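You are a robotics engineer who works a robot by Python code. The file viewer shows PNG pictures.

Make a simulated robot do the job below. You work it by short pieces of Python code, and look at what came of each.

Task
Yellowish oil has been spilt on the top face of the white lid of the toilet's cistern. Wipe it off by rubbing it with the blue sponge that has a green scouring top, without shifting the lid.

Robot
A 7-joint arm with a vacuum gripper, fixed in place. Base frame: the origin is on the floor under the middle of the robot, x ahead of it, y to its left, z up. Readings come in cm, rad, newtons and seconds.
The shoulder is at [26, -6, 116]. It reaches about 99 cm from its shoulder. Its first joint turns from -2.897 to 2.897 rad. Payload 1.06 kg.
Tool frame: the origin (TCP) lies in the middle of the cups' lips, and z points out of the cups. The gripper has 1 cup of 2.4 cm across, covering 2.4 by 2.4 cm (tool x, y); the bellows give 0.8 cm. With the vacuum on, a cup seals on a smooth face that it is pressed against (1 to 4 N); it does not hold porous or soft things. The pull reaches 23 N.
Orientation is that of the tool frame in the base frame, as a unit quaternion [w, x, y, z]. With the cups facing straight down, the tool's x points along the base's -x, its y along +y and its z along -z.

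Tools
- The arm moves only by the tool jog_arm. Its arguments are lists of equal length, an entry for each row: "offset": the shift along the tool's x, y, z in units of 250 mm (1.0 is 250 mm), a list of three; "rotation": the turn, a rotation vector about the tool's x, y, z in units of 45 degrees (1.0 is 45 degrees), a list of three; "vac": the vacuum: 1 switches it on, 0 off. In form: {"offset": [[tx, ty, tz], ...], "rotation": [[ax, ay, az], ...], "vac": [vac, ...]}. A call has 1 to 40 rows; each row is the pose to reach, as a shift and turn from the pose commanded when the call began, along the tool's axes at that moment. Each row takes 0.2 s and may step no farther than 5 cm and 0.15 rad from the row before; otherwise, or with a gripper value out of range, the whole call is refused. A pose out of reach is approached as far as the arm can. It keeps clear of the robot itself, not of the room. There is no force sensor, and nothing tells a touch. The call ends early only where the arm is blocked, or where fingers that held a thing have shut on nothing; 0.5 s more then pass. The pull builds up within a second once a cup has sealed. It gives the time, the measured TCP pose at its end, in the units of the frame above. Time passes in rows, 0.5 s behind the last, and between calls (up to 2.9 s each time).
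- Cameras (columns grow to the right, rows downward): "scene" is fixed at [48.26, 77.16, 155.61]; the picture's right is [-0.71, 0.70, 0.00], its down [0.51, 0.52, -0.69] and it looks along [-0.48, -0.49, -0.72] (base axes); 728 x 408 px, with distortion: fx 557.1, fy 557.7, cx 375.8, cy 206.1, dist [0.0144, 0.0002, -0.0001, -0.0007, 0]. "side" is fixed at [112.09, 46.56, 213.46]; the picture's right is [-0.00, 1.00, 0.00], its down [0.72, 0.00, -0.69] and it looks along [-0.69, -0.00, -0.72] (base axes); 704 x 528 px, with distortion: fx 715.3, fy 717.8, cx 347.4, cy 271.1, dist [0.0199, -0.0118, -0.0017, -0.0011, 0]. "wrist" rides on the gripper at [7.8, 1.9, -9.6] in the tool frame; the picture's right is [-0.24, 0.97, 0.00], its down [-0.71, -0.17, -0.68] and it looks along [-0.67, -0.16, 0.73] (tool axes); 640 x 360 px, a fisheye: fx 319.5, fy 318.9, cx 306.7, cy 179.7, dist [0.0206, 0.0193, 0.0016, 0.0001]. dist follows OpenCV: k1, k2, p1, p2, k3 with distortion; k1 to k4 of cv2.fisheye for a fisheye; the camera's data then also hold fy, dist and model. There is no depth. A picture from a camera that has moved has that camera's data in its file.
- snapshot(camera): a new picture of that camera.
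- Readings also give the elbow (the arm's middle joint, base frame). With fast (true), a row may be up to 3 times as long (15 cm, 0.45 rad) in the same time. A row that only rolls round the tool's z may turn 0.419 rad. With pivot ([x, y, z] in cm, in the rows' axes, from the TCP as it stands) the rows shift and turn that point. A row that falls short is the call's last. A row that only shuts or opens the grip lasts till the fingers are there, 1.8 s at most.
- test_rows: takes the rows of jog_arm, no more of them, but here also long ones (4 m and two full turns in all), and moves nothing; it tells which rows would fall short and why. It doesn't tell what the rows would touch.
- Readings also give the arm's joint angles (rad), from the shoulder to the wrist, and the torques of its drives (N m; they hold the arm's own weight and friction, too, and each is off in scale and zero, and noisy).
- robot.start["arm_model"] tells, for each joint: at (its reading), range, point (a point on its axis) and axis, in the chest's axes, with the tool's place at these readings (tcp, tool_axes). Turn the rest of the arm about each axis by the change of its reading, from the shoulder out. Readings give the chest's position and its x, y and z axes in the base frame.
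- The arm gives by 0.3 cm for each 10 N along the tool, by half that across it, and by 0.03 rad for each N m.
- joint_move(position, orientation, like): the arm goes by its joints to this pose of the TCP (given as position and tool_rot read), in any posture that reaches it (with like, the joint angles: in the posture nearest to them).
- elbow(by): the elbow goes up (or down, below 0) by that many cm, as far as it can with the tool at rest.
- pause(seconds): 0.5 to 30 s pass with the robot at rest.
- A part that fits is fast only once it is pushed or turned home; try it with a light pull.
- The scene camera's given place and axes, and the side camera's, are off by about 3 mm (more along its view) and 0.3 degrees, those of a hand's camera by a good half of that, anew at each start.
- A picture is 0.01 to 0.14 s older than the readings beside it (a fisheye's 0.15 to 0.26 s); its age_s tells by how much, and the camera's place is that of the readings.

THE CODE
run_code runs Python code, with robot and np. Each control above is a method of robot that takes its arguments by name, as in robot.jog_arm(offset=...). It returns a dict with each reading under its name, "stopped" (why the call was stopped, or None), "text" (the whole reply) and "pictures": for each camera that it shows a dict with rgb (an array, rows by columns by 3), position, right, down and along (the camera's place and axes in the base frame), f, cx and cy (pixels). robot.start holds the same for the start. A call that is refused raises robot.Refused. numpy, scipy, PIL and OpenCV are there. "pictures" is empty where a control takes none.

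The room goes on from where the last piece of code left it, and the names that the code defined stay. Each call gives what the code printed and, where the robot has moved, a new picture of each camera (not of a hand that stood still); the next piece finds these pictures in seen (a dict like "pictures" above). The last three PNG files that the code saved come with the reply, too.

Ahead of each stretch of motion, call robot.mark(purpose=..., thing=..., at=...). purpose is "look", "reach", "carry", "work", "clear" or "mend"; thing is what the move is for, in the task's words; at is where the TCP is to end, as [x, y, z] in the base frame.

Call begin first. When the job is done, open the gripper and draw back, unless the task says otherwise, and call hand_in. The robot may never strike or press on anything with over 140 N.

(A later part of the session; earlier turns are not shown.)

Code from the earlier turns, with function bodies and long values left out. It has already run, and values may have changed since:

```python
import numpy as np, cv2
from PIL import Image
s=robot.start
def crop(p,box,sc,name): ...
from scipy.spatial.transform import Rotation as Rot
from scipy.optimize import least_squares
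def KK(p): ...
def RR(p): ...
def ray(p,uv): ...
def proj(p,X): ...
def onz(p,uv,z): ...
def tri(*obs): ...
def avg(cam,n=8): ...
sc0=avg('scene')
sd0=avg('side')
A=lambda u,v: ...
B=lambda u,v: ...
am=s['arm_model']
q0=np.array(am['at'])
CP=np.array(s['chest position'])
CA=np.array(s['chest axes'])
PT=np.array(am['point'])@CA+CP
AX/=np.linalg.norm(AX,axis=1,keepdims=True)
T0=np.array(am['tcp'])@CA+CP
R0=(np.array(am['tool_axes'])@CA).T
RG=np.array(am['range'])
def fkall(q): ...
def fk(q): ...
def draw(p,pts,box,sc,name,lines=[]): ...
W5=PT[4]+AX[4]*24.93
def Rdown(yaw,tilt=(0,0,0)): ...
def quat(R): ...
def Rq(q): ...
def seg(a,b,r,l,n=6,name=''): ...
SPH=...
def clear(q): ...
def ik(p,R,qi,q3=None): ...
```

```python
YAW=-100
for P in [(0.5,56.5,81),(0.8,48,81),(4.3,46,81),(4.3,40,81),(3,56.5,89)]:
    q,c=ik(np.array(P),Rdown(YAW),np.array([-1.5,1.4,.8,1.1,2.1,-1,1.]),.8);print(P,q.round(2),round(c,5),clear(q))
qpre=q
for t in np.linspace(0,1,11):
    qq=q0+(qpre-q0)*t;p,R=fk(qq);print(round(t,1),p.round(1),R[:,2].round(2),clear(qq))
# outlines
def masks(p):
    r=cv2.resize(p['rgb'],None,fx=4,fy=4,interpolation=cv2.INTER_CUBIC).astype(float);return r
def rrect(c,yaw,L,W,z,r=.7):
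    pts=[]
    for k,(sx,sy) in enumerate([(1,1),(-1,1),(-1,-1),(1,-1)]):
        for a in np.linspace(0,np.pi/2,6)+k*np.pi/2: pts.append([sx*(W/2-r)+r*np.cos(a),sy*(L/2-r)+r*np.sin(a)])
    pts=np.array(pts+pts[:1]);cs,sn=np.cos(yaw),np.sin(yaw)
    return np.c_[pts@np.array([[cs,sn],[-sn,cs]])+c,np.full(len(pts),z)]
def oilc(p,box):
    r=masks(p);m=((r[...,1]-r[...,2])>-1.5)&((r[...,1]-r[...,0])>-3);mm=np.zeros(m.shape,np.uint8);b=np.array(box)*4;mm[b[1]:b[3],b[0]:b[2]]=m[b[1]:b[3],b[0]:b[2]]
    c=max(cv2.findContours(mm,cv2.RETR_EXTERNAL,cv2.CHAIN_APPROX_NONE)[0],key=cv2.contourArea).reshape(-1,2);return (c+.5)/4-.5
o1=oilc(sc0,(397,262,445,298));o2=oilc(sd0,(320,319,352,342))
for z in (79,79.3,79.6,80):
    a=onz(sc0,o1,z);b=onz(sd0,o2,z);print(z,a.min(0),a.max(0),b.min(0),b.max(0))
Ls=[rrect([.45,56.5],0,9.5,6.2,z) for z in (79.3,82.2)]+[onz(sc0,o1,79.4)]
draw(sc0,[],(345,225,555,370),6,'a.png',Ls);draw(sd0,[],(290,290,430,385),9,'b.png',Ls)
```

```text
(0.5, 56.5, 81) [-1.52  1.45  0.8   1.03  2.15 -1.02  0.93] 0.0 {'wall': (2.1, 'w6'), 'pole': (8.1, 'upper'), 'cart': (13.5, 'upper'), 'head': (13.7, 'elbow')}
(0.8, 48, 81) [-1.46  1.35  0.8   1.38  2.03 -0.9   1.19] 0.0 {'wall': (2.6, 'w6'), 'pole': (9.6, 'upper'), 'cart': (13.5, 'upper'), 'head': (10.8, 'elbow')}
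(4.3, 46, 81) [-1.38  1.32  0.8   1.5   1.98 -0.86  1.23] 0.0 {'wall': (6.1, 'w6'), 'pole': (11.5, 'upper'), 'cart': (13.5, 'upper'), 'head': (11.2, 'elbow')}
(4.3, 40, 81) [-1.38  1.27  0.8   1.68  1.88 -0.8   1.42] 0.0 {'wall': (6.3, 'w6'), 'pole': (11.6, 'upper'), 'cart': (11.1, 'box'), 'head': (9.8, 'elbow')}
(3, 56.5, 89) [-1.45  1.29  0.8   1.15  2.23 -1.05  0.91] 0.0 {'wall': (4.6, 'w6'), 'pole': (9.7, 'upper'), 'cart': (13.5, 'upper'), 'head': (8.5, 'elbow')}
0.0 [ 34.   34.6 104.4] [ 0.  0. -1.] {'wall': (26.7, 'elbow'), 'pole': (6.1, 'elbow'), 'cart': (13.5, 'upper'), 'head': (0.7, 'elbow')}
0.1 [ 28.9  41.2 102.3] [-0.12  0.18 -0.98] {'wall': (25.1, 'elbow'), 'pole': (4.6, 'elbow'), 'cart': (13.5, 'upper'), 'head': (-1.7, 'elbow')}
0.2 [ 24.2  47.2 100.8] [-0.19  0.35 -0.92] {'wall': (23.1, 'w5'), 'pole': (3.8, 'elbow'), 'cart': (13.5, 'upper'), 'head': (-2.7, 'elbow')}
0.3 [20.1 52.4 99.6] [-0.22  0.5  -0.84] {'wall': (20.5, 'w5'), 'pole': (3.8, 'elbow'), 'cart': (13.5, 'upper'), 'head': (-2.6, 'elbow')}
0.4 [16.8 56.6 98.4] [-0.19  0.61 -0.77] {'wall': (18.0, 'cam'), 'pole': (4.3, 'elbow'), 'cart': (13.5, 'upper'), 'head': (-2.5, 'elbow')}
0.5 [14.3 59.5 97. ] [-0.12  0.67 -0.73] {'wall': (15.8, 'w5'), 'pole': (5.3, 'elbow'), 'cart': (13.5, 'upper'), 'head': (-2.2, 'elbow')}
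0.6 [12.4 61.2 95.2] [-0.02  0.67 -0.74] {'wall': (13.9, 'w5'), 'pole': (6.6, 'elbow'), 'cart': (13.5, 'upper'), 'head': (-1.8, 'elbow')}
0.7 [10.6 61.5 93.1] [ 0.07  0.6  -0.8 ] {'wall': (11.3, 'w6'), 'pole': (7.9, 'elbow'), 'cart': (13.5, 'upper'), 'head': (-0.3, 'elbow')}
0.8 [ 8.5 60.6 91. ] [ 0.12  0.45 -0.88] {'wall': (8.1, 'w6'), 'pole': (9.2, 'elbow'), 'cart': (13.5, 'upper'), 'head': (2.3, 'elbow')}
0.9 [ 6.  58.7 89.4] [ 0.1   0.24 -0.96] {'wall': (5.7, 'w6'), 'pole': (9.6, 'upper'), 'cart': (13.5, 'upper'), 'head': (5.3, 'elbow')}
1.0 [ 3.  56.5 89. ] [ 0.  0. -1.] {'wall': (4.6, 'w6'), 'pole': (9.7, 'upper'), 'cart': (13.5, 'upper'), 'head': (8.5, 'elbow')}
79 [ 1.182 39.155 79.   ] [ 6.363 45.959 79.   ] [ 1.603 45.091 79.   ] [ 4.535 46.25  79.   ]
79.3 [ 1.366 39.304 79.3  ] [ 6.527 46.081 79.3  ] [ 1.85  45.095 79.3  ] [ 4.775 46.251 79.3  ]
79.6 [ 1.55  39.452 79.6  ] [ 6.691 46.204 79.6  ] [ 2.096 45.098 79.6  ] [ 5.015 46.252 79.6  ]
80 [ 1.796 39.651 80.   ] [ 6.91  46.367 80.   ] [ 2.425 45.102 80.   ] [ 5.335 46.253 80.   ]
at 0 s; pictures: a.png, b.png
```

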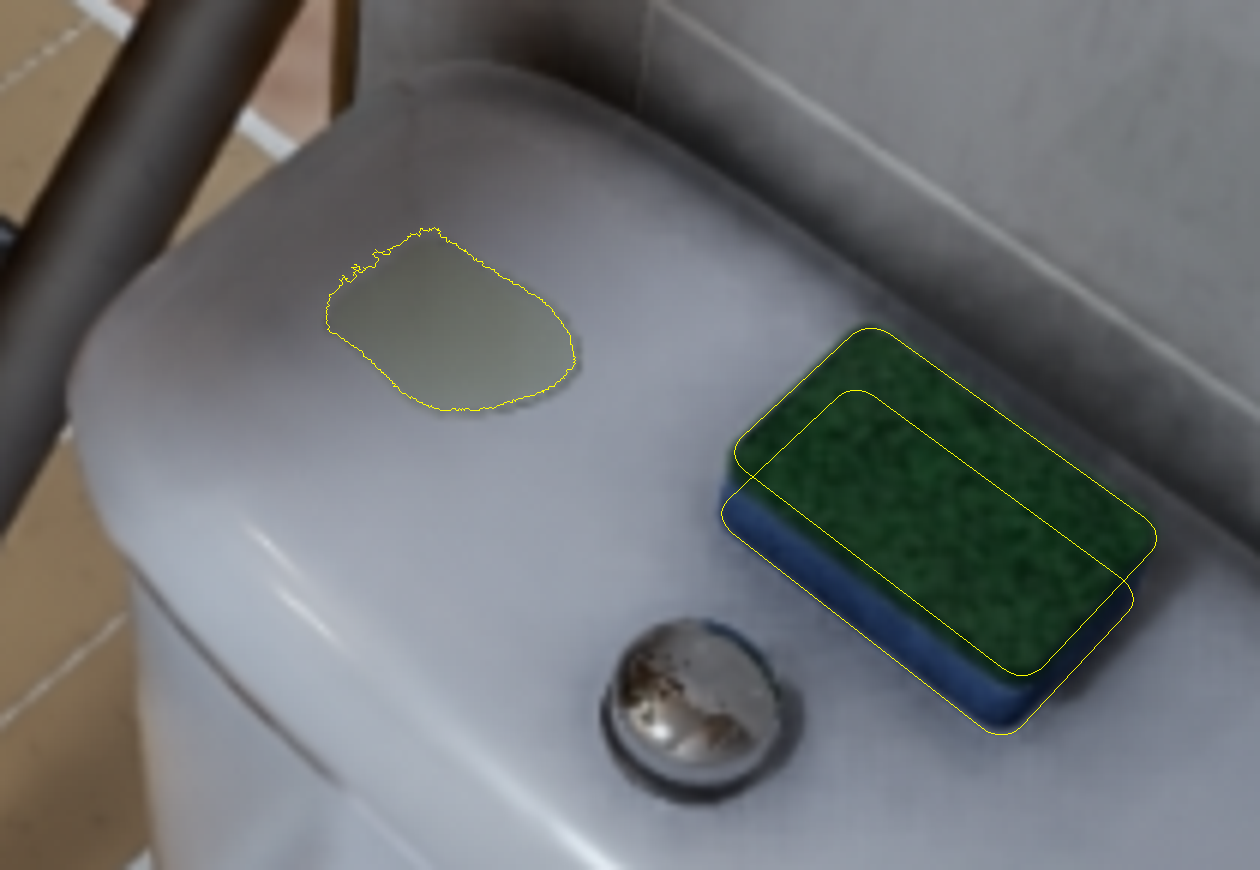

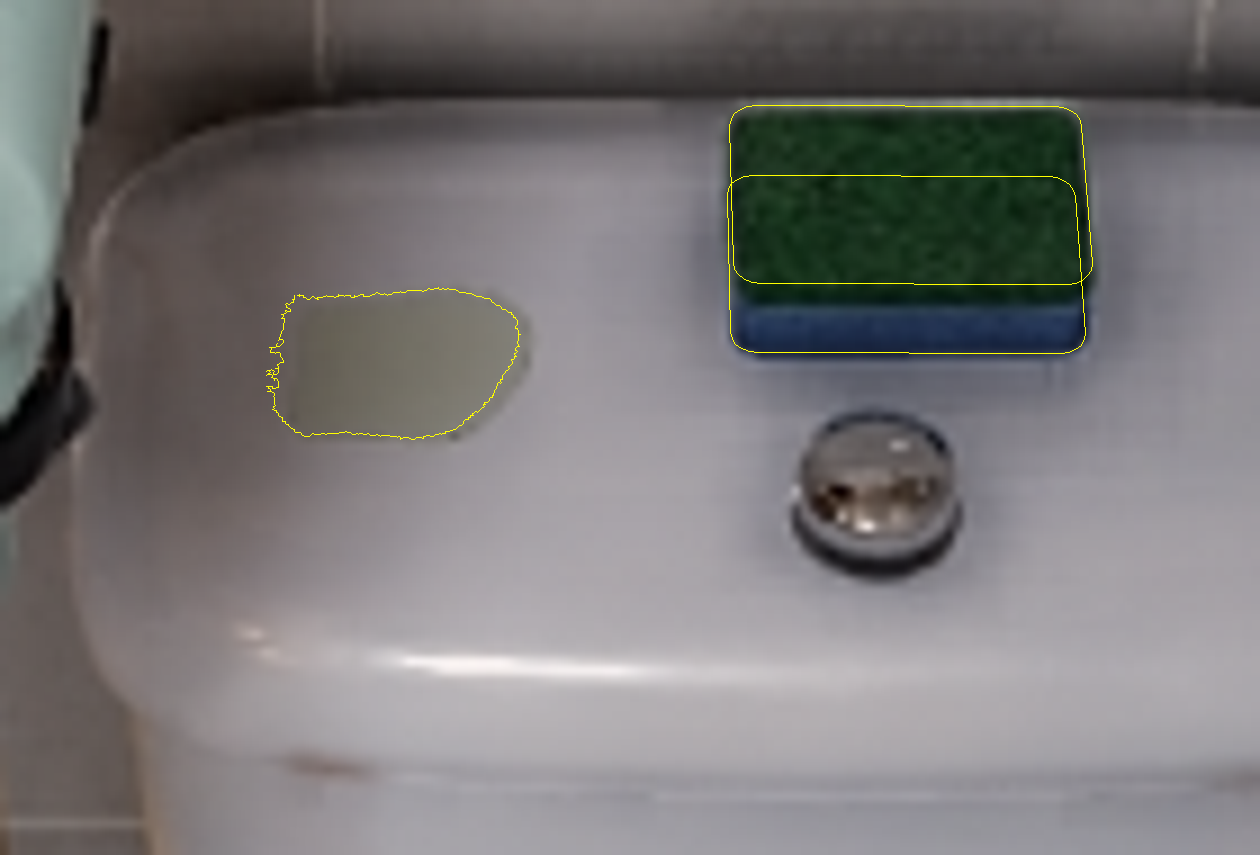

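```python
def onx(p,uv,x):
    d=ray(p,uv); o=np.array(p['position']); return o+d*((x-o[0])/d[:,0])[:,None]
print(onx(sd0,[(188,70),(204,145)],9.7))
for z in (146,149,152,155): print(z,onz(sd0,[(184,91),(224,64),(242,106),(205,131),(192,130)],z).round(1).tolist())
Pc=np.array(s['position']);Rc=Rdown(0)
def rows(poses,P=None,R=None):
    P=Pc if P is None else P;R=Rc if R is None else R
    return dict(offset=[(R.T@(np.array(p)-P)/25).tolist() for p,r in poses],rotation=[(Rot.from_matrix(R.T@r).as_rotvec()/(np.pi/4)).tolist() for p,r in poses],vac=[0]*len(poses))
print(robot.test_rows(**rows([((x,34.6,104.3),Rc) for x in (30,26,22,18,14,10)]))['text'])
Rh=Rot.from_euler('z',45,degrees=True).as_matrix()
def headd(q):
    F=fkall(q);m=99
    for l,c,r,n in SPH:
        X=F[l][0]@c+F[l][1];u=Rh.T@(X-[9.7,20.7,150])-[4.5,0,0]
        m=min(m,np.linalg.norm(np.maximum(np.abs(u)-[7,4.5,6],0))-r)
    return round(m,1)
for P,q3 in [((3,56.5,89),.8),((8,56.5,90),1.0),((12,56,91),1.0),((12,56,91),1.2),((16,54,92),1.0),((18,52,93),.9),((20,50,94),1.0)]:
    q,c=ik(np.array(P),Rdown(YAW),qpre,q3);F=fkall(q)
    print(P,q.round(2),(F[2][0]@PT[3]+F[2][1]).round(0),[float(headd(q0+(q-q0)*t)) for t in np.linspace(0,1,11)])
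crop(sd0,(160,45,260,165),10,'a.png')
```

```text
[[  9.7    20.645 152.221]
 [  9.7    21.05  137.599]]
146 [[6.0, 18.4, 146.0], [-2.8, 24.1, 146.0], [10.3, 28.7, 146.0], [17.4, 23.5, 146.0], [17.1, 21.4, 146.0]]
149 [[10.7, 19.6, 149.0], [2.4, 25.1, 149.0], [14.9, 29.5, 149.0], [21.6, 24.5, 149.0], [21.3, 22.5, 149.0]]
152 [[15.4, 20.9, 152.0], [7.5, 26.1, 152.0], [19.4, 30.3, 152.0], [25.8, 25.6, 152.0], [25.6, 23.7, 152.0]]
155 [[20.1, 22.1, 155.0], [12.6, 27.1, 155.0], [23.9, 31.1, 155.0], [30.0, 26.6, 155.0], [29.8, 24.8, 155.0]]
every row is in reach
(3, 56.5, 89) [-1.45  1.29  0.8   1.15  2.23 -1.05  0.91] [ 28.  35. 125.] [1.3, -0.7, -1.3, -3.2, -4.8, -4.5, -1.5, 1.8, 5.2, 8.6, 12.0]
(8, 56.5, 90) [-1.29  1.34  1.    1.21  2.02 -1.15  0.94] [ 34.  34. 123.] [1.3, -0.5, -1.1, -2.7, -3.6, -2.1, 1.0, 4.6, 8.2, 11.8, 15.5]
(12, 56, 91) [-1.21  1.31  1.    1.28  2.03 -1.13  0.91] [ 37.  33. 125.] [1.3, -0.2, -0.6, -2.0, -2.5, -1.2, 1.7, 5.0, 8.6, 12.2, 15.8]
(12, 56, 91) [-1.16  1.42  1.2   1.27  1.84 -1.27  0.96] [ 39.  33. 121.] [1.3, -0.3, -1.0, -2.4, -2.1, 0.4, 4.0, 7.9, 12.0, 16.1, 20.1]
(16, 54, 92) [-1.11  1.25  1.    1.4   2.03 -1.1   0.91] [ 41.  31. 127.] [1.3, 0.1, -0.1, -1.1, -1.3, 0.1, 2.6, 5.8, 9.3, 12.8, 16.5]
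(18, 52, 93) [-1.09  1.15  0.9   1.5   2.13 -1.    0.87] [ 41.  30. 131.] [1.3, 0.4, 0.5, -0.4, -0.6, 0.3, 2.2, 4.8, 7.8, 10.9, 14.2]
(20, 50, 94) [-0.99  1.16  1.    1.58  2.04 -1.05  0.92] [ 45.  28. 131.] [1.3, 0.5, 0.7, 0.1, 0.3, 1.7, 3.9, 6.8, 10.1, 13.5, 17.0]
at 0 s; pictures: scene, wrist, side, a.png
```

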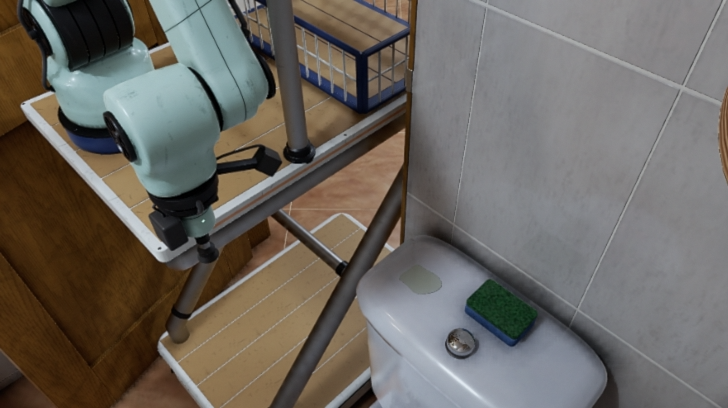

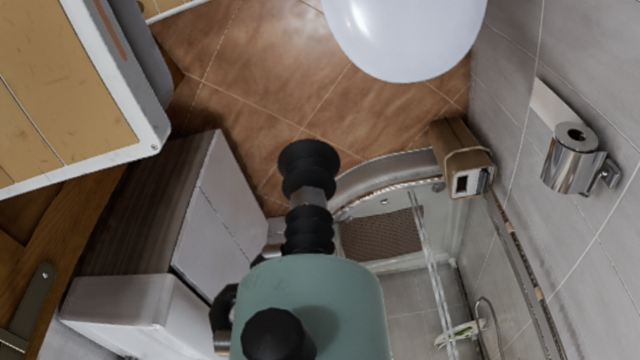

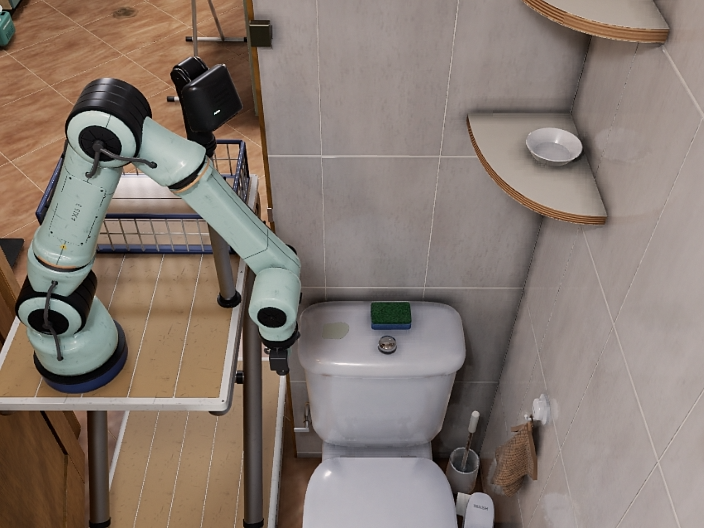

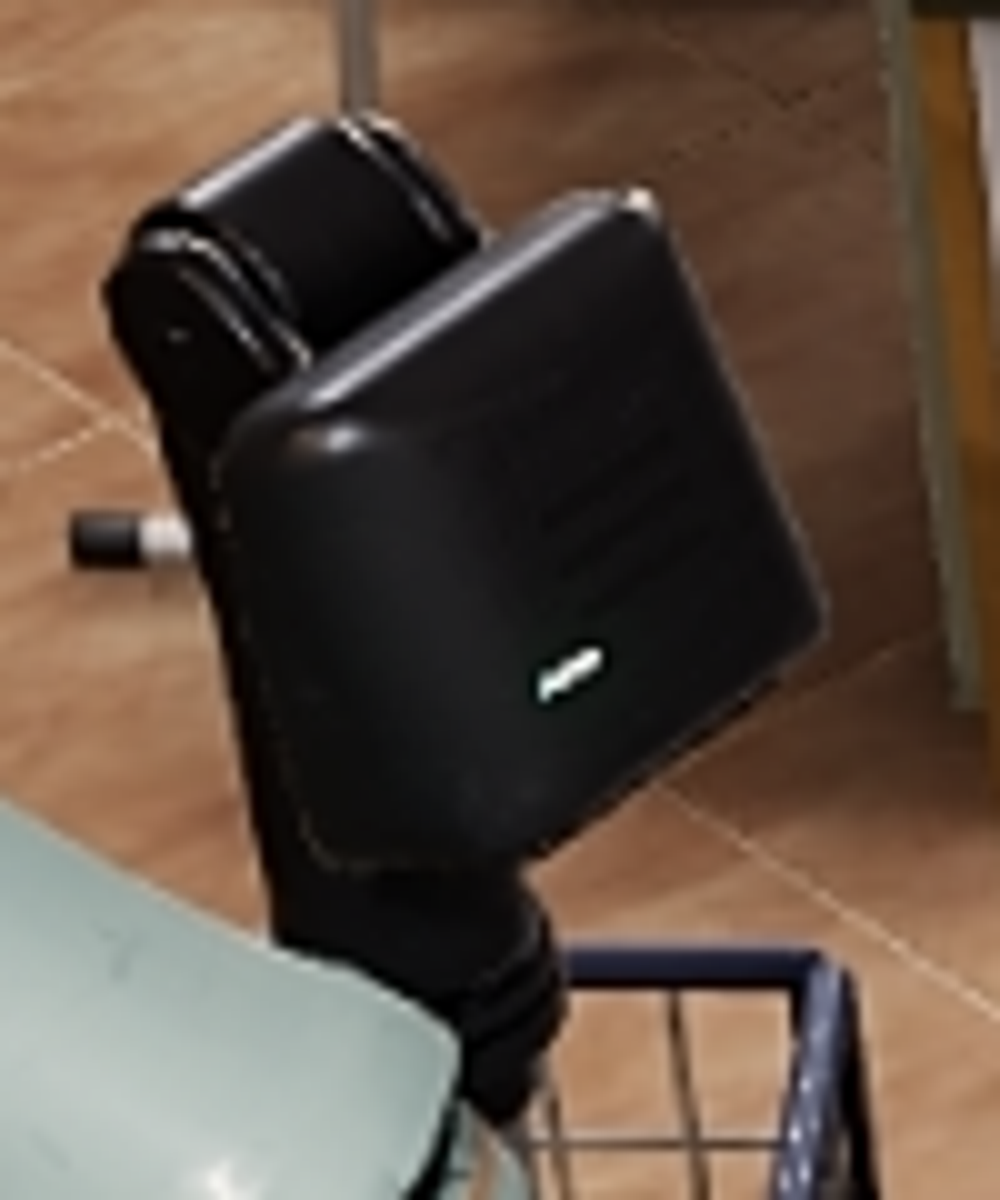

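```python
print(robot.test_rows(**rows([((34-24.3*t,34.6-13.9*t,104.3+10*t),Rc) for t in np.linspace(.1,1,10)]))['text'])
HP=np.array([(16.5,21,152.5),(8.3,26.3,152.5),(19.5,24,147.5),(12.5,29.2,147.5),(17,21.4,145),(15,19,149),(11,27,144),(18,22.5,150),(16,26.6,147.5),(12.5,18.5,152),(12,19,140),(12.5,21,137)])
SL=np.array([x[0] for x in SPH]);SC=np.array([x[1] for x in SPH]);SR=np.array([x[2] for x in SPH])
def sph(q):
    F=fkall(q);R=np.array([f[0] for f in F]);t=np.array([f[1] for f in F]);return np.einsum('nij,nj->ni',R[SL],SC)+t[SL],R[6]@T0+t[6],R[6]@R0
def headd(q):
    X=sph(q)[0];return (np.linalg.norm(X[:,None]-HP,axis=2).min(1)-SR).min()
print([round(headd(q0+(qpre-q0)*t),1) for t in np.linspace(0,1,11)])
PRE=np.array([2.,56.5,88]);qpre,_=ik(PRE,Rdown(YAW),qpre,.85)
from scipy.optimize import minimize
def path(qm): return [q0+(qm-q0)*t for t in np.linspace(0,1,9)]+[qm+(qpre-qm)*t for t in np.linspace(0,1,7)[1:]]
def cost(qm,v=False):
    S=[sph(q) for q in path(qm)];P=np.array([x[1] for x in S]);L=np.linalg.norm(np.diff(P,axis=0),axis=1).sum()
    a=sum(np.arccos(np.clip((np.trace(S[i][2].T@S[i+1][2])-1)/2,-1,1)) for i in range(len(S)-1))
    h=np.array([(np.linalg.norm(x[0][:,None]-HP,axis=2).min(1)-SR).min() for x in S])
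    if v: print(L,a,h.round(1))
    return L+10*a+8*(np.maximum(4.5-h,0)**2).sum()+1.5*(np.abs(qm-q0).sum()+np.abs(qpre-qm).sum())
qi=(q0+qpre)/2;qi[0]+=.3
r=minimize(cost,qi,method='L-BFGS-B',options=dict(maxiter=60));qm=r.x;cost(qm,True);print(qm,qpre)
for q in path(qm):
    p,R=fk(q);F=fkall(q);print(p.round(1),R[:,2].round(2),(F[2][0]@PT[3]+F[2][1]).round(0),clear(q))
```

```text
would fall short: row 8, 9, 10 (row 8: the arm would meet the robot's body; short by 3.1 cm and 0.0 rad; no clear posture reaches the last pose from here)
[np.float64(2.5), np.float64(0.8), np.float64(-1.3), np.float64(-3.2), np.float64(-3.0), np.float64(-0.5), np.float64(2.7), np.float64(6.0), np.float64(9.2), np.float64(11.3), np.float64(13.7)]
47.41972079347656 2.1274414776364106 [ 2.5  3.8  4.6  5.7  6.9  8.2  9.6 11.1 12.6 10.5  8.9  8.8 10.3 13.5 14.6]
[-0.877  0.438  0.538  2.328  2.065 -0.031  0.66 ] [-1.46   1.332  0.85   1.119  2.165 -1.077  0.938]
[ 34.   34.6 104.4] [ 0.  0. -1.] [ 26.  12. 153.] {'wall': (26.7, 'elbow'), 'pole': (6.1, 'elbow'), 'cart': (13.5, 'upper'), 'head': (0.7, 'elbow')}
[ 31.9  34.2 102.9] [-0.14  0.07 -0.99] [ 27.  13. 153.] {'wall': (27.7, 'elbow'), 'pole': (7.1, 'elbow'), 'cart': (13.5, 'upper'), 'head': (1.3, 'elbow')}
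[ 30.2  34.2 102. ] [-0.23  0.17 -0.96] [ 29.  13. 153.] {'wall': (28.8, 'elbow'), 'pole': (8.3, 'elbow'), 'cart': (12.0, 'box'), 'head': (2.2, 'elbow')}
[ 29.   34.5 101.5] [-0.27  0.27 -0.92] [ 30.  13. 153.] {'wall': (30.1, 'elbow'), 'pole': (9.6, 'elbow'), 'cart': (10.6, 'box'), 'head': (3.3, 'elbow')}
[ 28.3  35.  101.2] [-0.27  0.36 -0.89] [ 32.  13. 153.] {'wall': (31.0, 'cam'), 'pole': (11.0, 'elbow'), 'cart': (9.7, 'box'), 'head': (4.6, 'elbow')}
[ 28.   35.3 101.2] [-0.24  0.43 -0.87] [ 33.  13. 152.] {'wall': (31.6, 'cam'), 'pole': (12.5, 'elbow'), 'cart': (9.1, 'box'), 'head': (6.1, 'elbow')}
[ 28.   35.5 101.2] [-0.18  0.46 -0.87] [ 35.  12. 152.] {'wall': (32.5, 'cam'), 'pole': (14.0, 'elbow'), 'cart': (8.7, 'box'), 'head': (7.6, 'elbow')}
[ 28.1  35.3 101.3] [-0.13  0.46 -0.88] [ 36.  12. 152.] {'wall': (32.2, 'w7'), 'pole': (14.4, 'w6'), 'cart': (8.7, 'box'), 'head': (9.2, 'elbow')}
[ 28.2  34.9 101.5] [-0.09  0.43 -0.9 ] [ 38.  11. 152.] {'wall': (31.7, 'w6'), 'pole': (13.6, 'w6'), 'cart': (8.9, 'box'), 'head': (10.8, 'elbow')}
[ 25.3  41.6 100.1] [-0.07  0.4  -0.91] [ 39.  16. 149.] {'wall': (28.4, 'w6'), 'pole': (13.9, 'w6'), 'cart': (12.8, 'box'), 'head': (10.4, 'elbow')}
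[21.2 47.4 98.5] [-0.06  0.36 -0.93] [ 38.  22. 144.] {'wall': (24.1, 'w6'), 'pole': (15.7, 'w6'), 'cart': (13.5, 'upper'), 'head': (10.1, 'elbow')}
[16.4 51.8 96.6] [-0.05  0.31 -0.95] [ 37.  26. 140.] {'wall': (19.0, 'w6'), 'pole': (15.9, 'elbow'), 'cart': (13.5, 'upper'), 'head': (8.9, 'elbow')}
[11.4 54.9 94.3] [-0.04  0.23 -0.97] [ 35.  30. 135.] {'wall': (13.7, 'w6'), 'pole': (14.2, 'upper'), 'cart': (13.5, 'upper'), 'head': (7.2, 'elbow')}
[ 6.4 56.5 91.4] [-0.02  0.13 -0.99] [ 31.  33. 129.] {'wall': (8.4, 'w6'), 'pole': (11.9, 'upper'), 'cart': (13.5, 'upper'), 'head': (7.3, 'elbow')}
[ 2.  56.5 88. ] [ 0.  0. -1.] [ 28.  35. 123.] {'wall': (3.6, 'w6'), 'pole': (9.5, 'upper'), 'cart': (13.5, 'upper'), 'head': (9.9, 'elbow')}
at 0 s; pictures: scene, wrist, side
```

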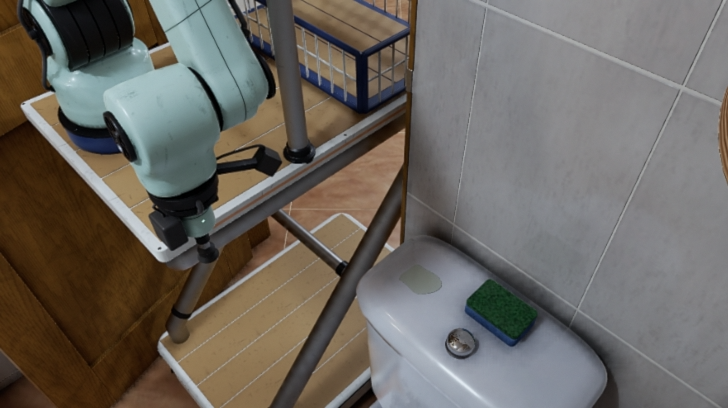

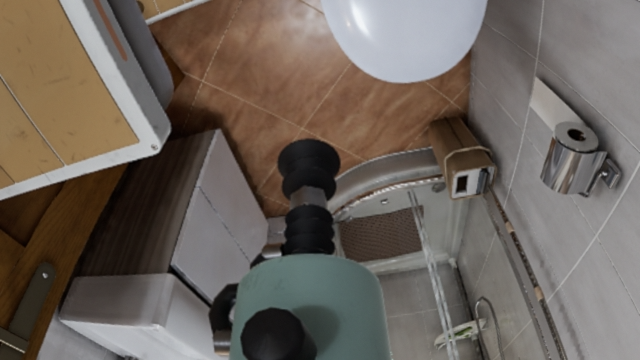

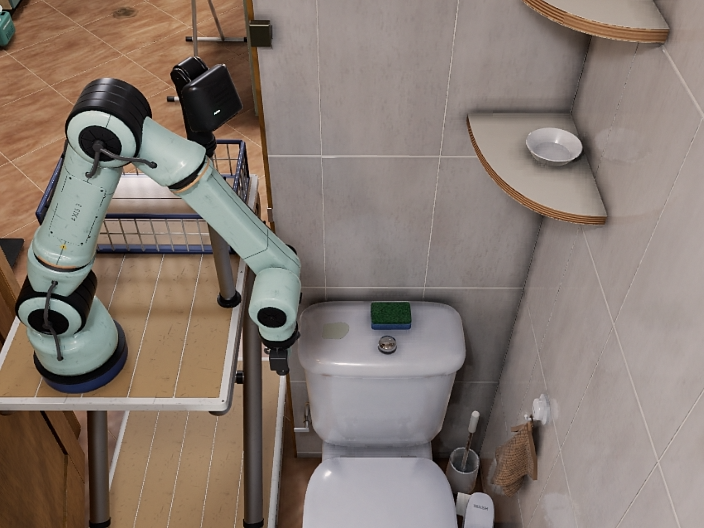

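```python
r=minimize(lambda q:cost(q)+.3*np.sum((fk(q)[0]-[21,46,97])**2)+20*max(0,q[5]+.45)**2,qm+(qpre-qm)/3,method='L-BFGS-B',options=dict(maxiter=60));qm2=r.x;cost(qm2,True);print(qm2,qpre)
for q in path(qm2):
    p,R=fk(q);F=fkall(q);print(p.round(1),R[:,2].round(2),(F[2][0]@PT[3]+F[2][1]).round(0),clear(q))
```

```text
46.10616194651715 2.200558192563745 [ 2.5  3.2  3.8  4.5  5.7  7.1  8.8 10.9 13.2 11.8 11.  11.1 12.3 14.4 14.6]
[-0.863  0.625  0.721  2.123  2.165 -0.185  0.639] [-1.46   1.332  0.85   1.119  2.165 -1.077  0.938]
[ 34.   34.6 104.4] [ 0.  0. -1.] [ 26.  12. 153.] {'wall': (26.7, 'elbow'), 'pole': (6.1, 'elbow'), 'cart': (13.5, 'upper'), 'head': (0.7, 'elbow')}
[ 31.   35.6 102.5] [-0.15  0.09 -0.98] [ 27.  14. 153.] {'wall': (27.3, 'elbow'), 'pole': (6.8, 'elbow'), 'cart': (13.5, 'upper'), 'head': (0.7, 'elbow')}
[ 28.6  36.9 101.2] [-0.24  0.21 -0.95] [ 29.  15. 152.] {'wall': (28.3, 'elbow'), 'pole': (7.8, 'elbow'), 'cart': (13.1, 'box'), 'head': (1.5, 'elbow')}
[ 26.8  38.4 100.5] [-0.29  0.32 -0.9 ] [ 31.  15. 151.] {'wall': (28.5, 'cam'), 'pole': (9.3, 'elbow'), 'cart': (12.4, 'box'), 'head': (2.7, 'elbow')}
[ 25.6  39.9 100.2] [-0.28  0.41 -0.87] [ 33.  16. 151.] {'wall': (28.6, 'cam'), 'pole': (11.0, 'elbow'), 'cart': (12.2, 'box'), 'head': (4.4, 'elbow')}
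[ 24.9  41.  100.1] [-0.25  0.47 -0.85] [ 35.  16. 150.] {'wall': (28.9, 'cam'), 'pole': (13.0, 'elbow'), 'cart': (12.2, 'box'), 'head': (6.4, 'elbow')}
[ 24.5  41.8 100.2] [-0.2   0.49 -0.85] [ 37.  16. 149.] {'wall': (29.3, 'w7'), 'pole': (14.7, 'w6'), 'cart': (12.5, 'box'), 'head': (8.6, 'elbow')}
[ 24.   42.3 100.6] [-0.17  0.47 -0.87] [ 39.  16. 148.] {'wall': (28.5, 'w7'), 'pole': (14.0, 'w6'), 'cart': (13.0, 'box'), 'head': (10.9, 'elbow')}
[ 23.4  42.4 101.5] [-0.17  0.42 -0.89] [ 41.  16. 148.] {'wall': (27.9, 'w7'), 'pole': (14.1, 'w6'), 'cart': (13.5, 'upper'), 'head': (13.3, 'elbow')}
[ 20.5  47.  100.2] [-0.16  0.38 -0.91] [ 41.  20. 144.] {'wall': (24.8, 'w7'), 'pole': (15.8, 'w6'), 'cart': (13.5, 'upper'), 'head': (12.9, 'elbow')}
[17.  50.8 98.6] [-0.14  0.33 -0.93] [ 40.  24. 141.] {'wall': (21.2, 'w7'), 'pole': (18.1, 'upper'), 'cart': (13.5, 'upper'), 'head': (11.8, 'elbow')}
[13.3 53.8 96.6] [-0.12  0.27 -0.96] [ 38.  28. 137.] {'wall': (17.2, 'w6'), 'pole': (16.3, 'upper'), 'cart': (13.5, 'upper'), 'head': (9.9, 'elbow')}
[ 9.4 55.8 94.2] [-0.09  0.19 -0.98] [ 35.  31. 132.] {'wall': (12.7, 'w6'), 'pole': (14.2, 'upper'), 'cart': (13.5, 'upper'), 'head': (8.3, 'elbow')}
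[ 5.6 56.7 91.3] [-0.05  0.1  -0.99] [ 31.  33. 128.] {'wall': (8.1, 'w6'), 'pole': (11.9, 'upper'), 'cart': (13.5, 'upper'), 'head': (8.2, 'elbow')}
[ 2.  56.5 88. ] [ 0.  0. -1.] [ 28.  35. 123.] {'wall': (3.6, 'w6'), 'pole': (9.5, 'upper'), 'cart': (13.5, 'upper'), 'head': (9.9, 'elbow')}
at 0 s; pictures: none, as the robot has not moved
```

```python
qv=np.array([-0.88,0.76,0.80,1.98,2.10,-0.48,0.68]);cost(qv,True)
pv,Rv=fk(qv);print(pv,Rv[:,2])
assert min(headd(q) for q in path(qv))>2.3
robot.mark(purpose="reach",thing="blue sponge with the green scouring top",at=[0.5,56.5,82.0])
r=robot.joint_move(position=pv.tolist(),orientation=quat(Rv),like=qv.tolist());print(r['text'])
qn=np.array(r['joint angles'])
if np.abs(qn-qv).max()<.25:
    r=robot.joint_move(position=PRE.tolist(),orientation=quat(Rdown(YAW)),like=qpre.tolist());print(r['text'])
    Pc=PRE.copy();Rc=Rdown(YAW);print(clear(np.array(r['joint angles'])))
```

```text
46.53791178308482 2.153937787017328 [ 2.5  2.8  2.9  3.7  4.6  6.4  8.7 11.3 14.3 13.2 12.7 12.7 13.6 14.8 14.6]
[24.158 44.371 99.22 ] [-0.069  0.292 -0.954]
clock: 3.5
position: [24.25, 44.42, 99.21]
tool_rot: [-0.127, 0.657, 0.738, 0.087]
joint angles: [-0.871, 0.764, 0.812, 1.983, 2.086, -0.482, 0.691]
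joint torques: [0.67, -19.16, 6.16, -2.03, 0.54, 0.31, 0.21]
elbow: [43.37, 19.42, 143.98]
chest position: [26.15, 0.09, 115.91]
chest axes: [[1.0, 0.0, -0.0009], [0.0, 1.0, -0.0007], [0.0009, 0.0007, 1.0]]
clock: 6.2
position: [2.11, 56.52, 87.96]
tool_rot: [-0.001, 0.765, 0.644, -0.001]
joint angles: [-1.456, 1.33, 0.855, 1.127, 2.162, -1.075, 0.939]
joint torques: [1.17, -28.18, 8.63, -2.03, 0.84, 0.1, 0.23]
elbow: [27.9, 34.87, 123.58]
chest position: [26.08, 0.1, 115.91]
chest axes: [[1.0, 0.0, -0.0006], [0.0, 1.0, -0.0011], [0.0006, 0.0011, 1.0]]
{'wall': (3.6, 'w6'), 'pole': (9.6, 'upper'), 'cart': (13.5, 'upper'), 'head': (9.8, 'elbow')}
at 6 s; pictures: scene, wrist, side
```

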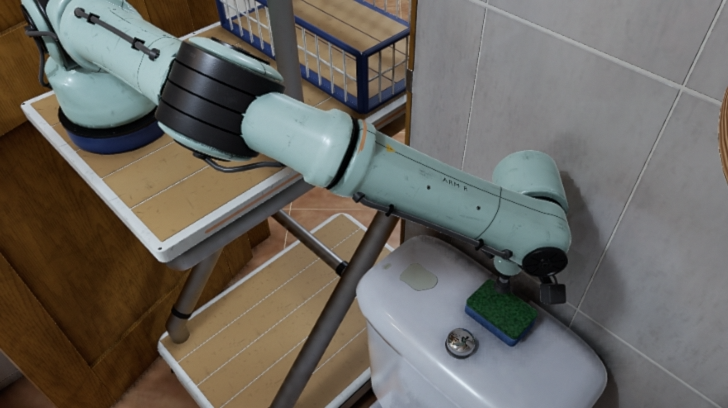

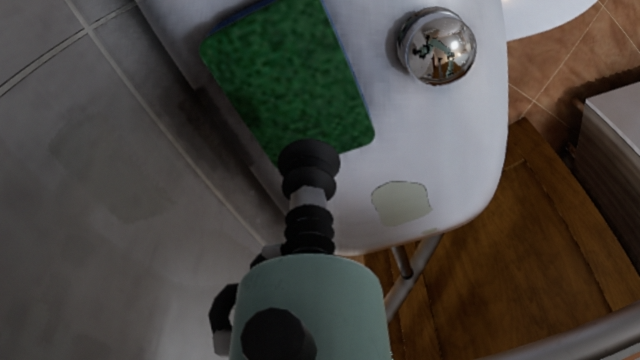

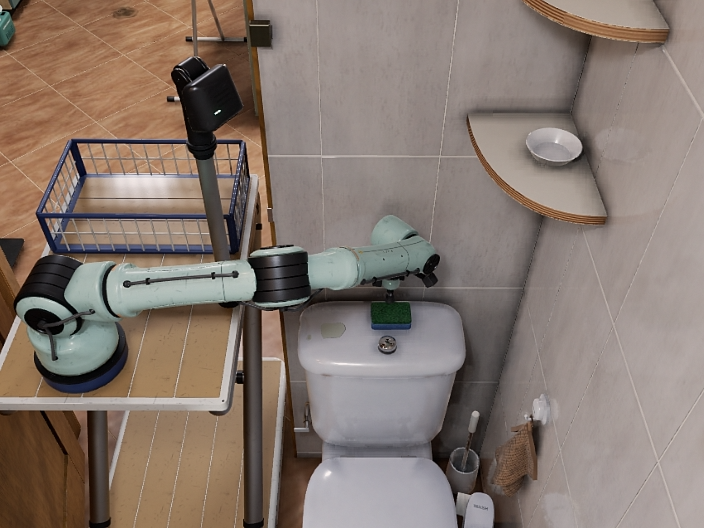

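```python
sc1=avg('scene');sd1=avg('side');wr1=avg('wrist')
def side_by(ps,box,sc,name):
    Image.fromarray(np.concatenate([np.array(Image.fromarray(p['rgb']).crop(box).resize(((box[2]-box[0])*sc,(box[3]-box[1])*sc),Image.BICUBIC)) for p in ps],1)).save(name)
side_by([sc0,sc1],(350,230,460,330),7,'a.png');side_by([sd0,sd1],(292,295,370,370),10,'b.png')
draw(wr1,[],(180,0,530,270),4,'c.png',Ls)
print({k:v for k,v in wr1.items() if k!='rgb'}); print(robot.snapshot(camera='wrist')['text'])
```

```text
{'position': array([ 5.3 , 63.9 , 97.67]), 'right': array([ 0.917, -0.398, -0.003]), 'down': array([-0.287, -0.668,  0.686]), 'along': array([-0.276, -0.629, -0.727]), 'f': 319.5, 'cx': 306.7, 'cy': 179.7, 'fy': 318.9, 'dist': array([0.021, 0.019, 0.002, 0.   ]), 'model': 'fisheye', 'age_s': 0.208}
taken
at 6 s; pictures: a.png, b.png, c.png
```

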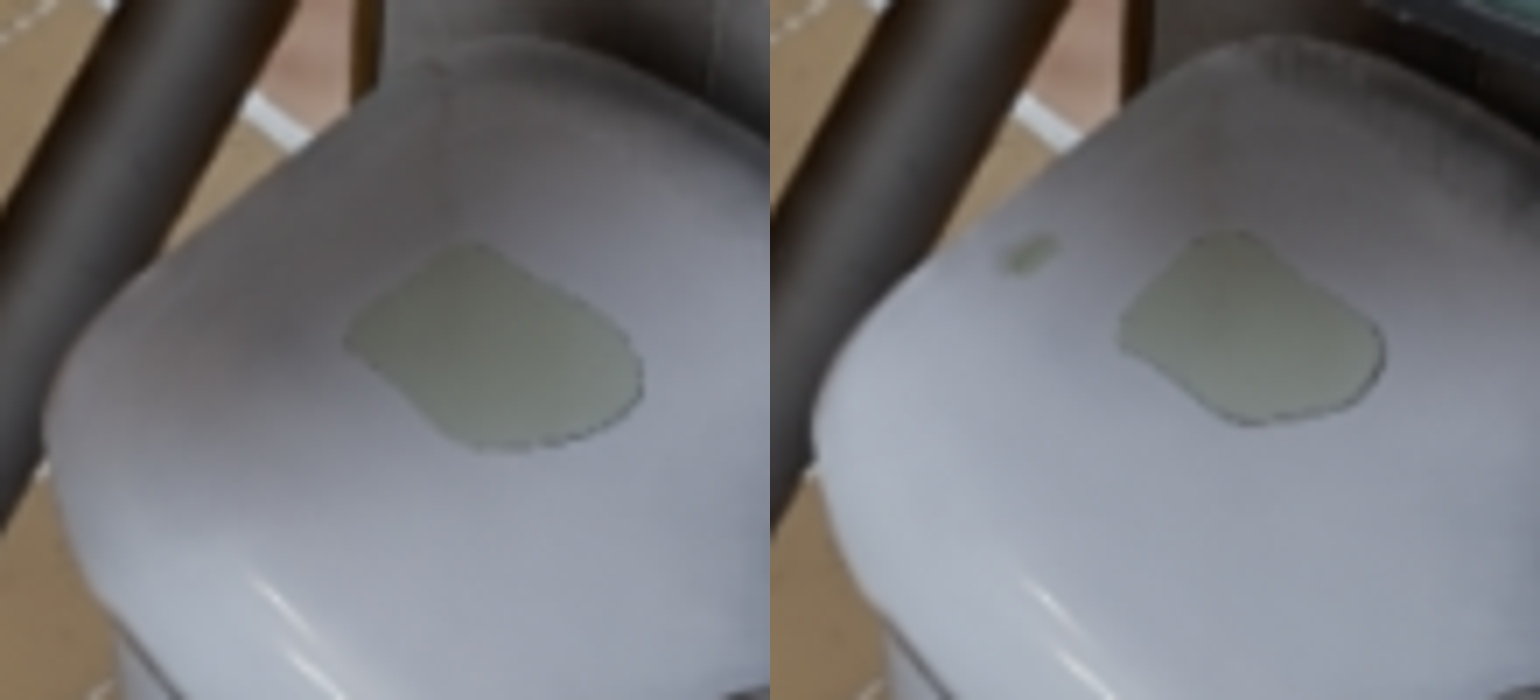

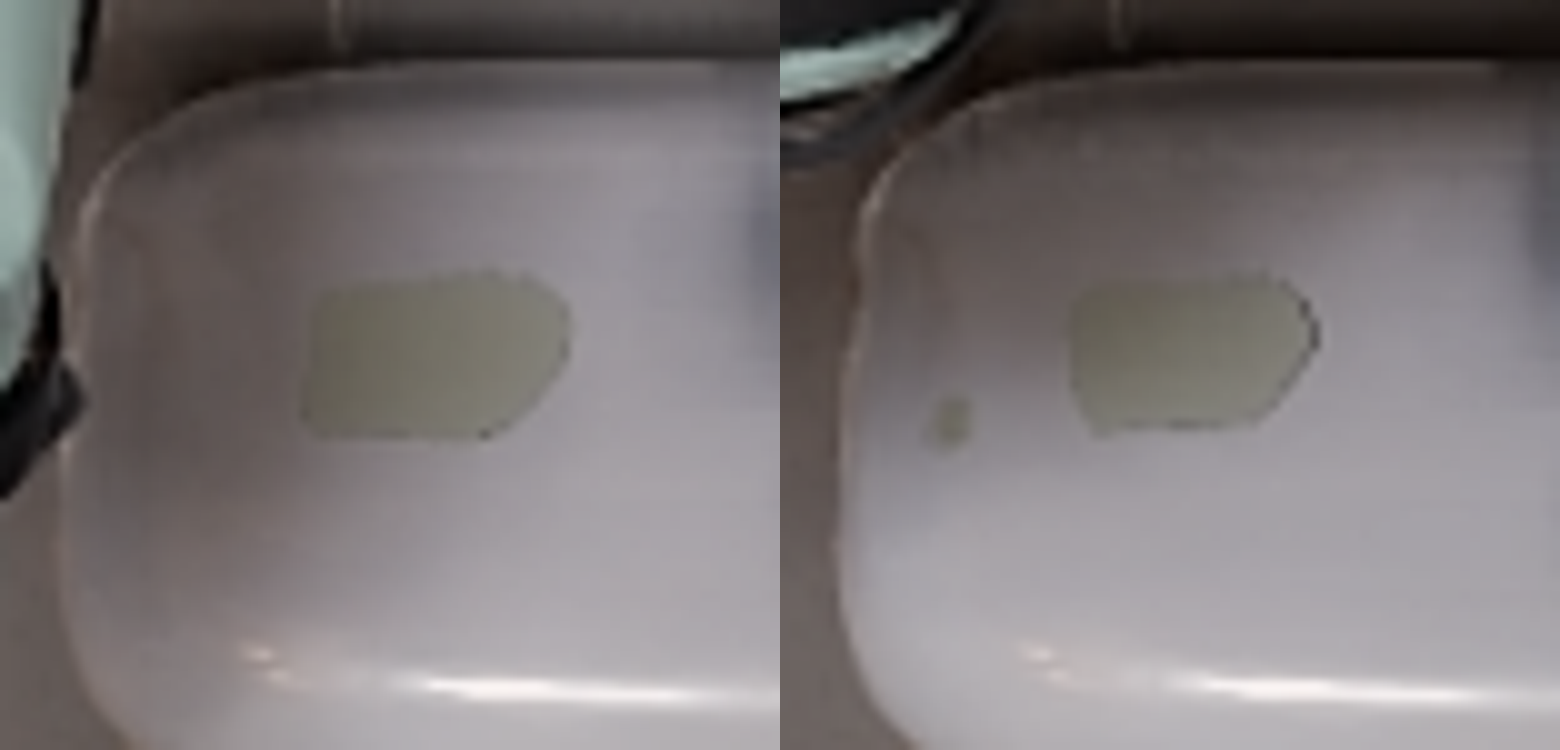

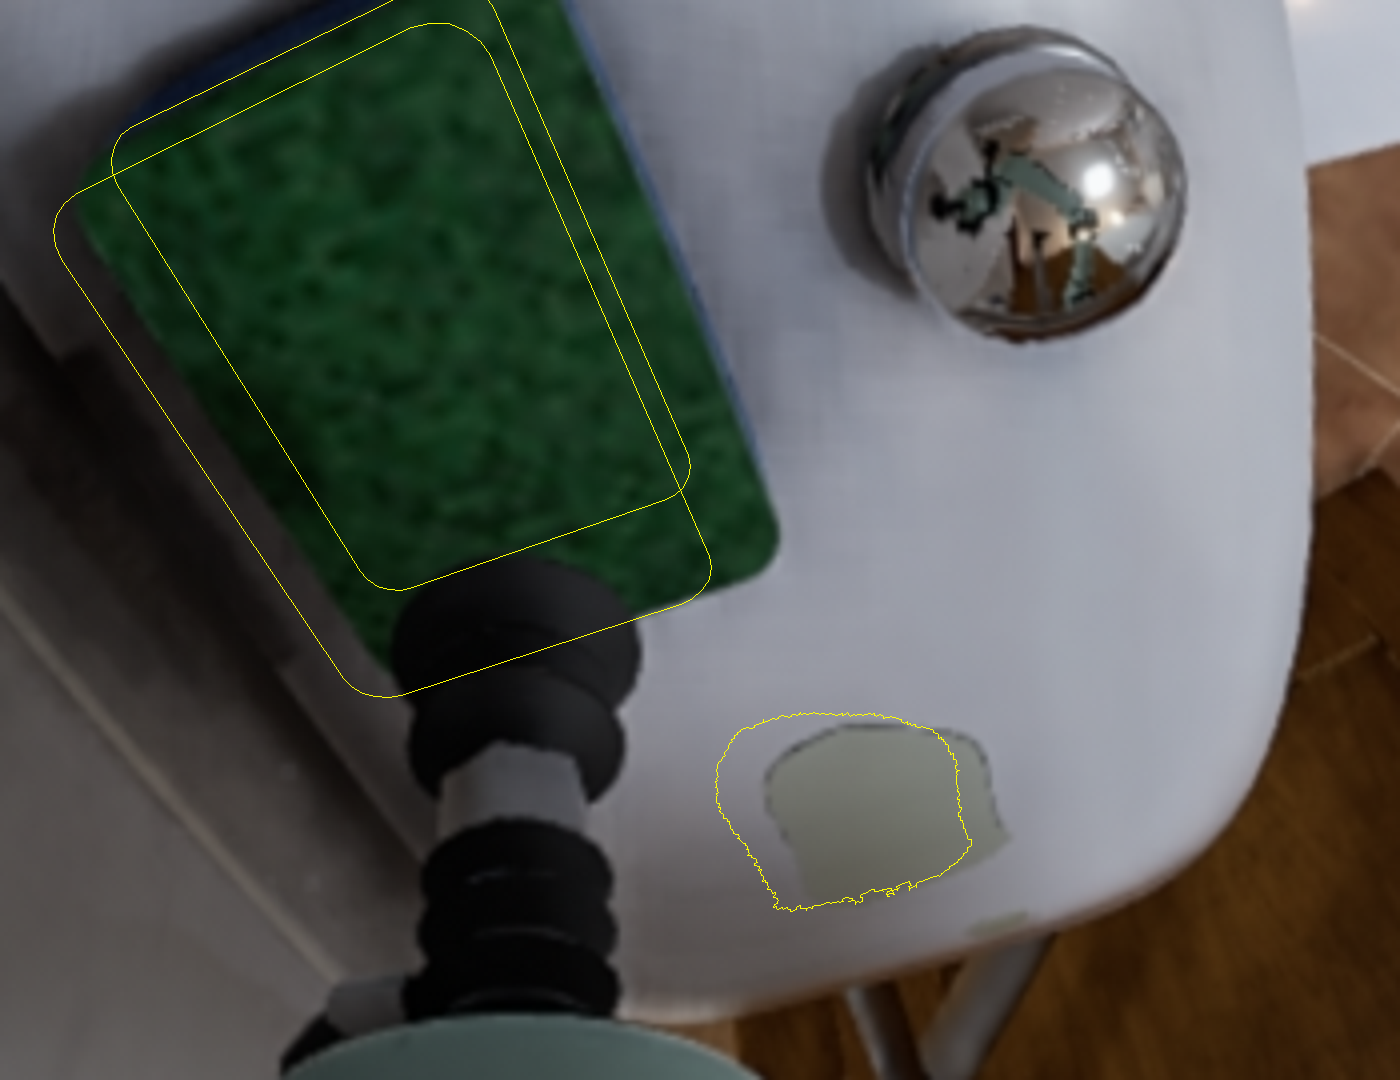

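```python
P1=np.array(r['position'])
def circ(c,rad): a=np.linspace(0,2*np.pi,30);return np.array(c)+rad*np.c_[np.cos(a),np.sin(a),0*a]
def tile(items,name):
    ims=[]
    for p,box,sc,L in items:
        draw(p,[],box,sc,'/tmp/t.jpg',L);ims.append(np.array(Image.open('/tmp/t.jpg')))
    h=max(i.shape[0] for i in ims);Image.fromarray(np.concatenate([np.pad(i,((0,h-i.shape[0]),(0,0),(0,0))) for i in ims],1)).save(name)
def br(p,g=.55): q=dict(p);q['rgb']=(255*(p['rgb']/255.)**g).astype(np.uint8);return q
P0=np.array(s['position'])
tile([(br(sc1),(485,260,525,305),16,[circ(P1,1.2)]),(br(sd1),(375,278,405,312),21,[circ(P1,1.2)])],'a.png')
tile([(br(sc0),(186,228,226,273),16,[circ(P0,1.2)]),(br(sd0),(268,350,298,384),21,[circ(P0,1.2)])],'b.png')
crop(br(wr1,.7),(0,0,320,200),4,'c.png')
```

```text
at 6 s; pictures: a.png, b.png, c.png
```

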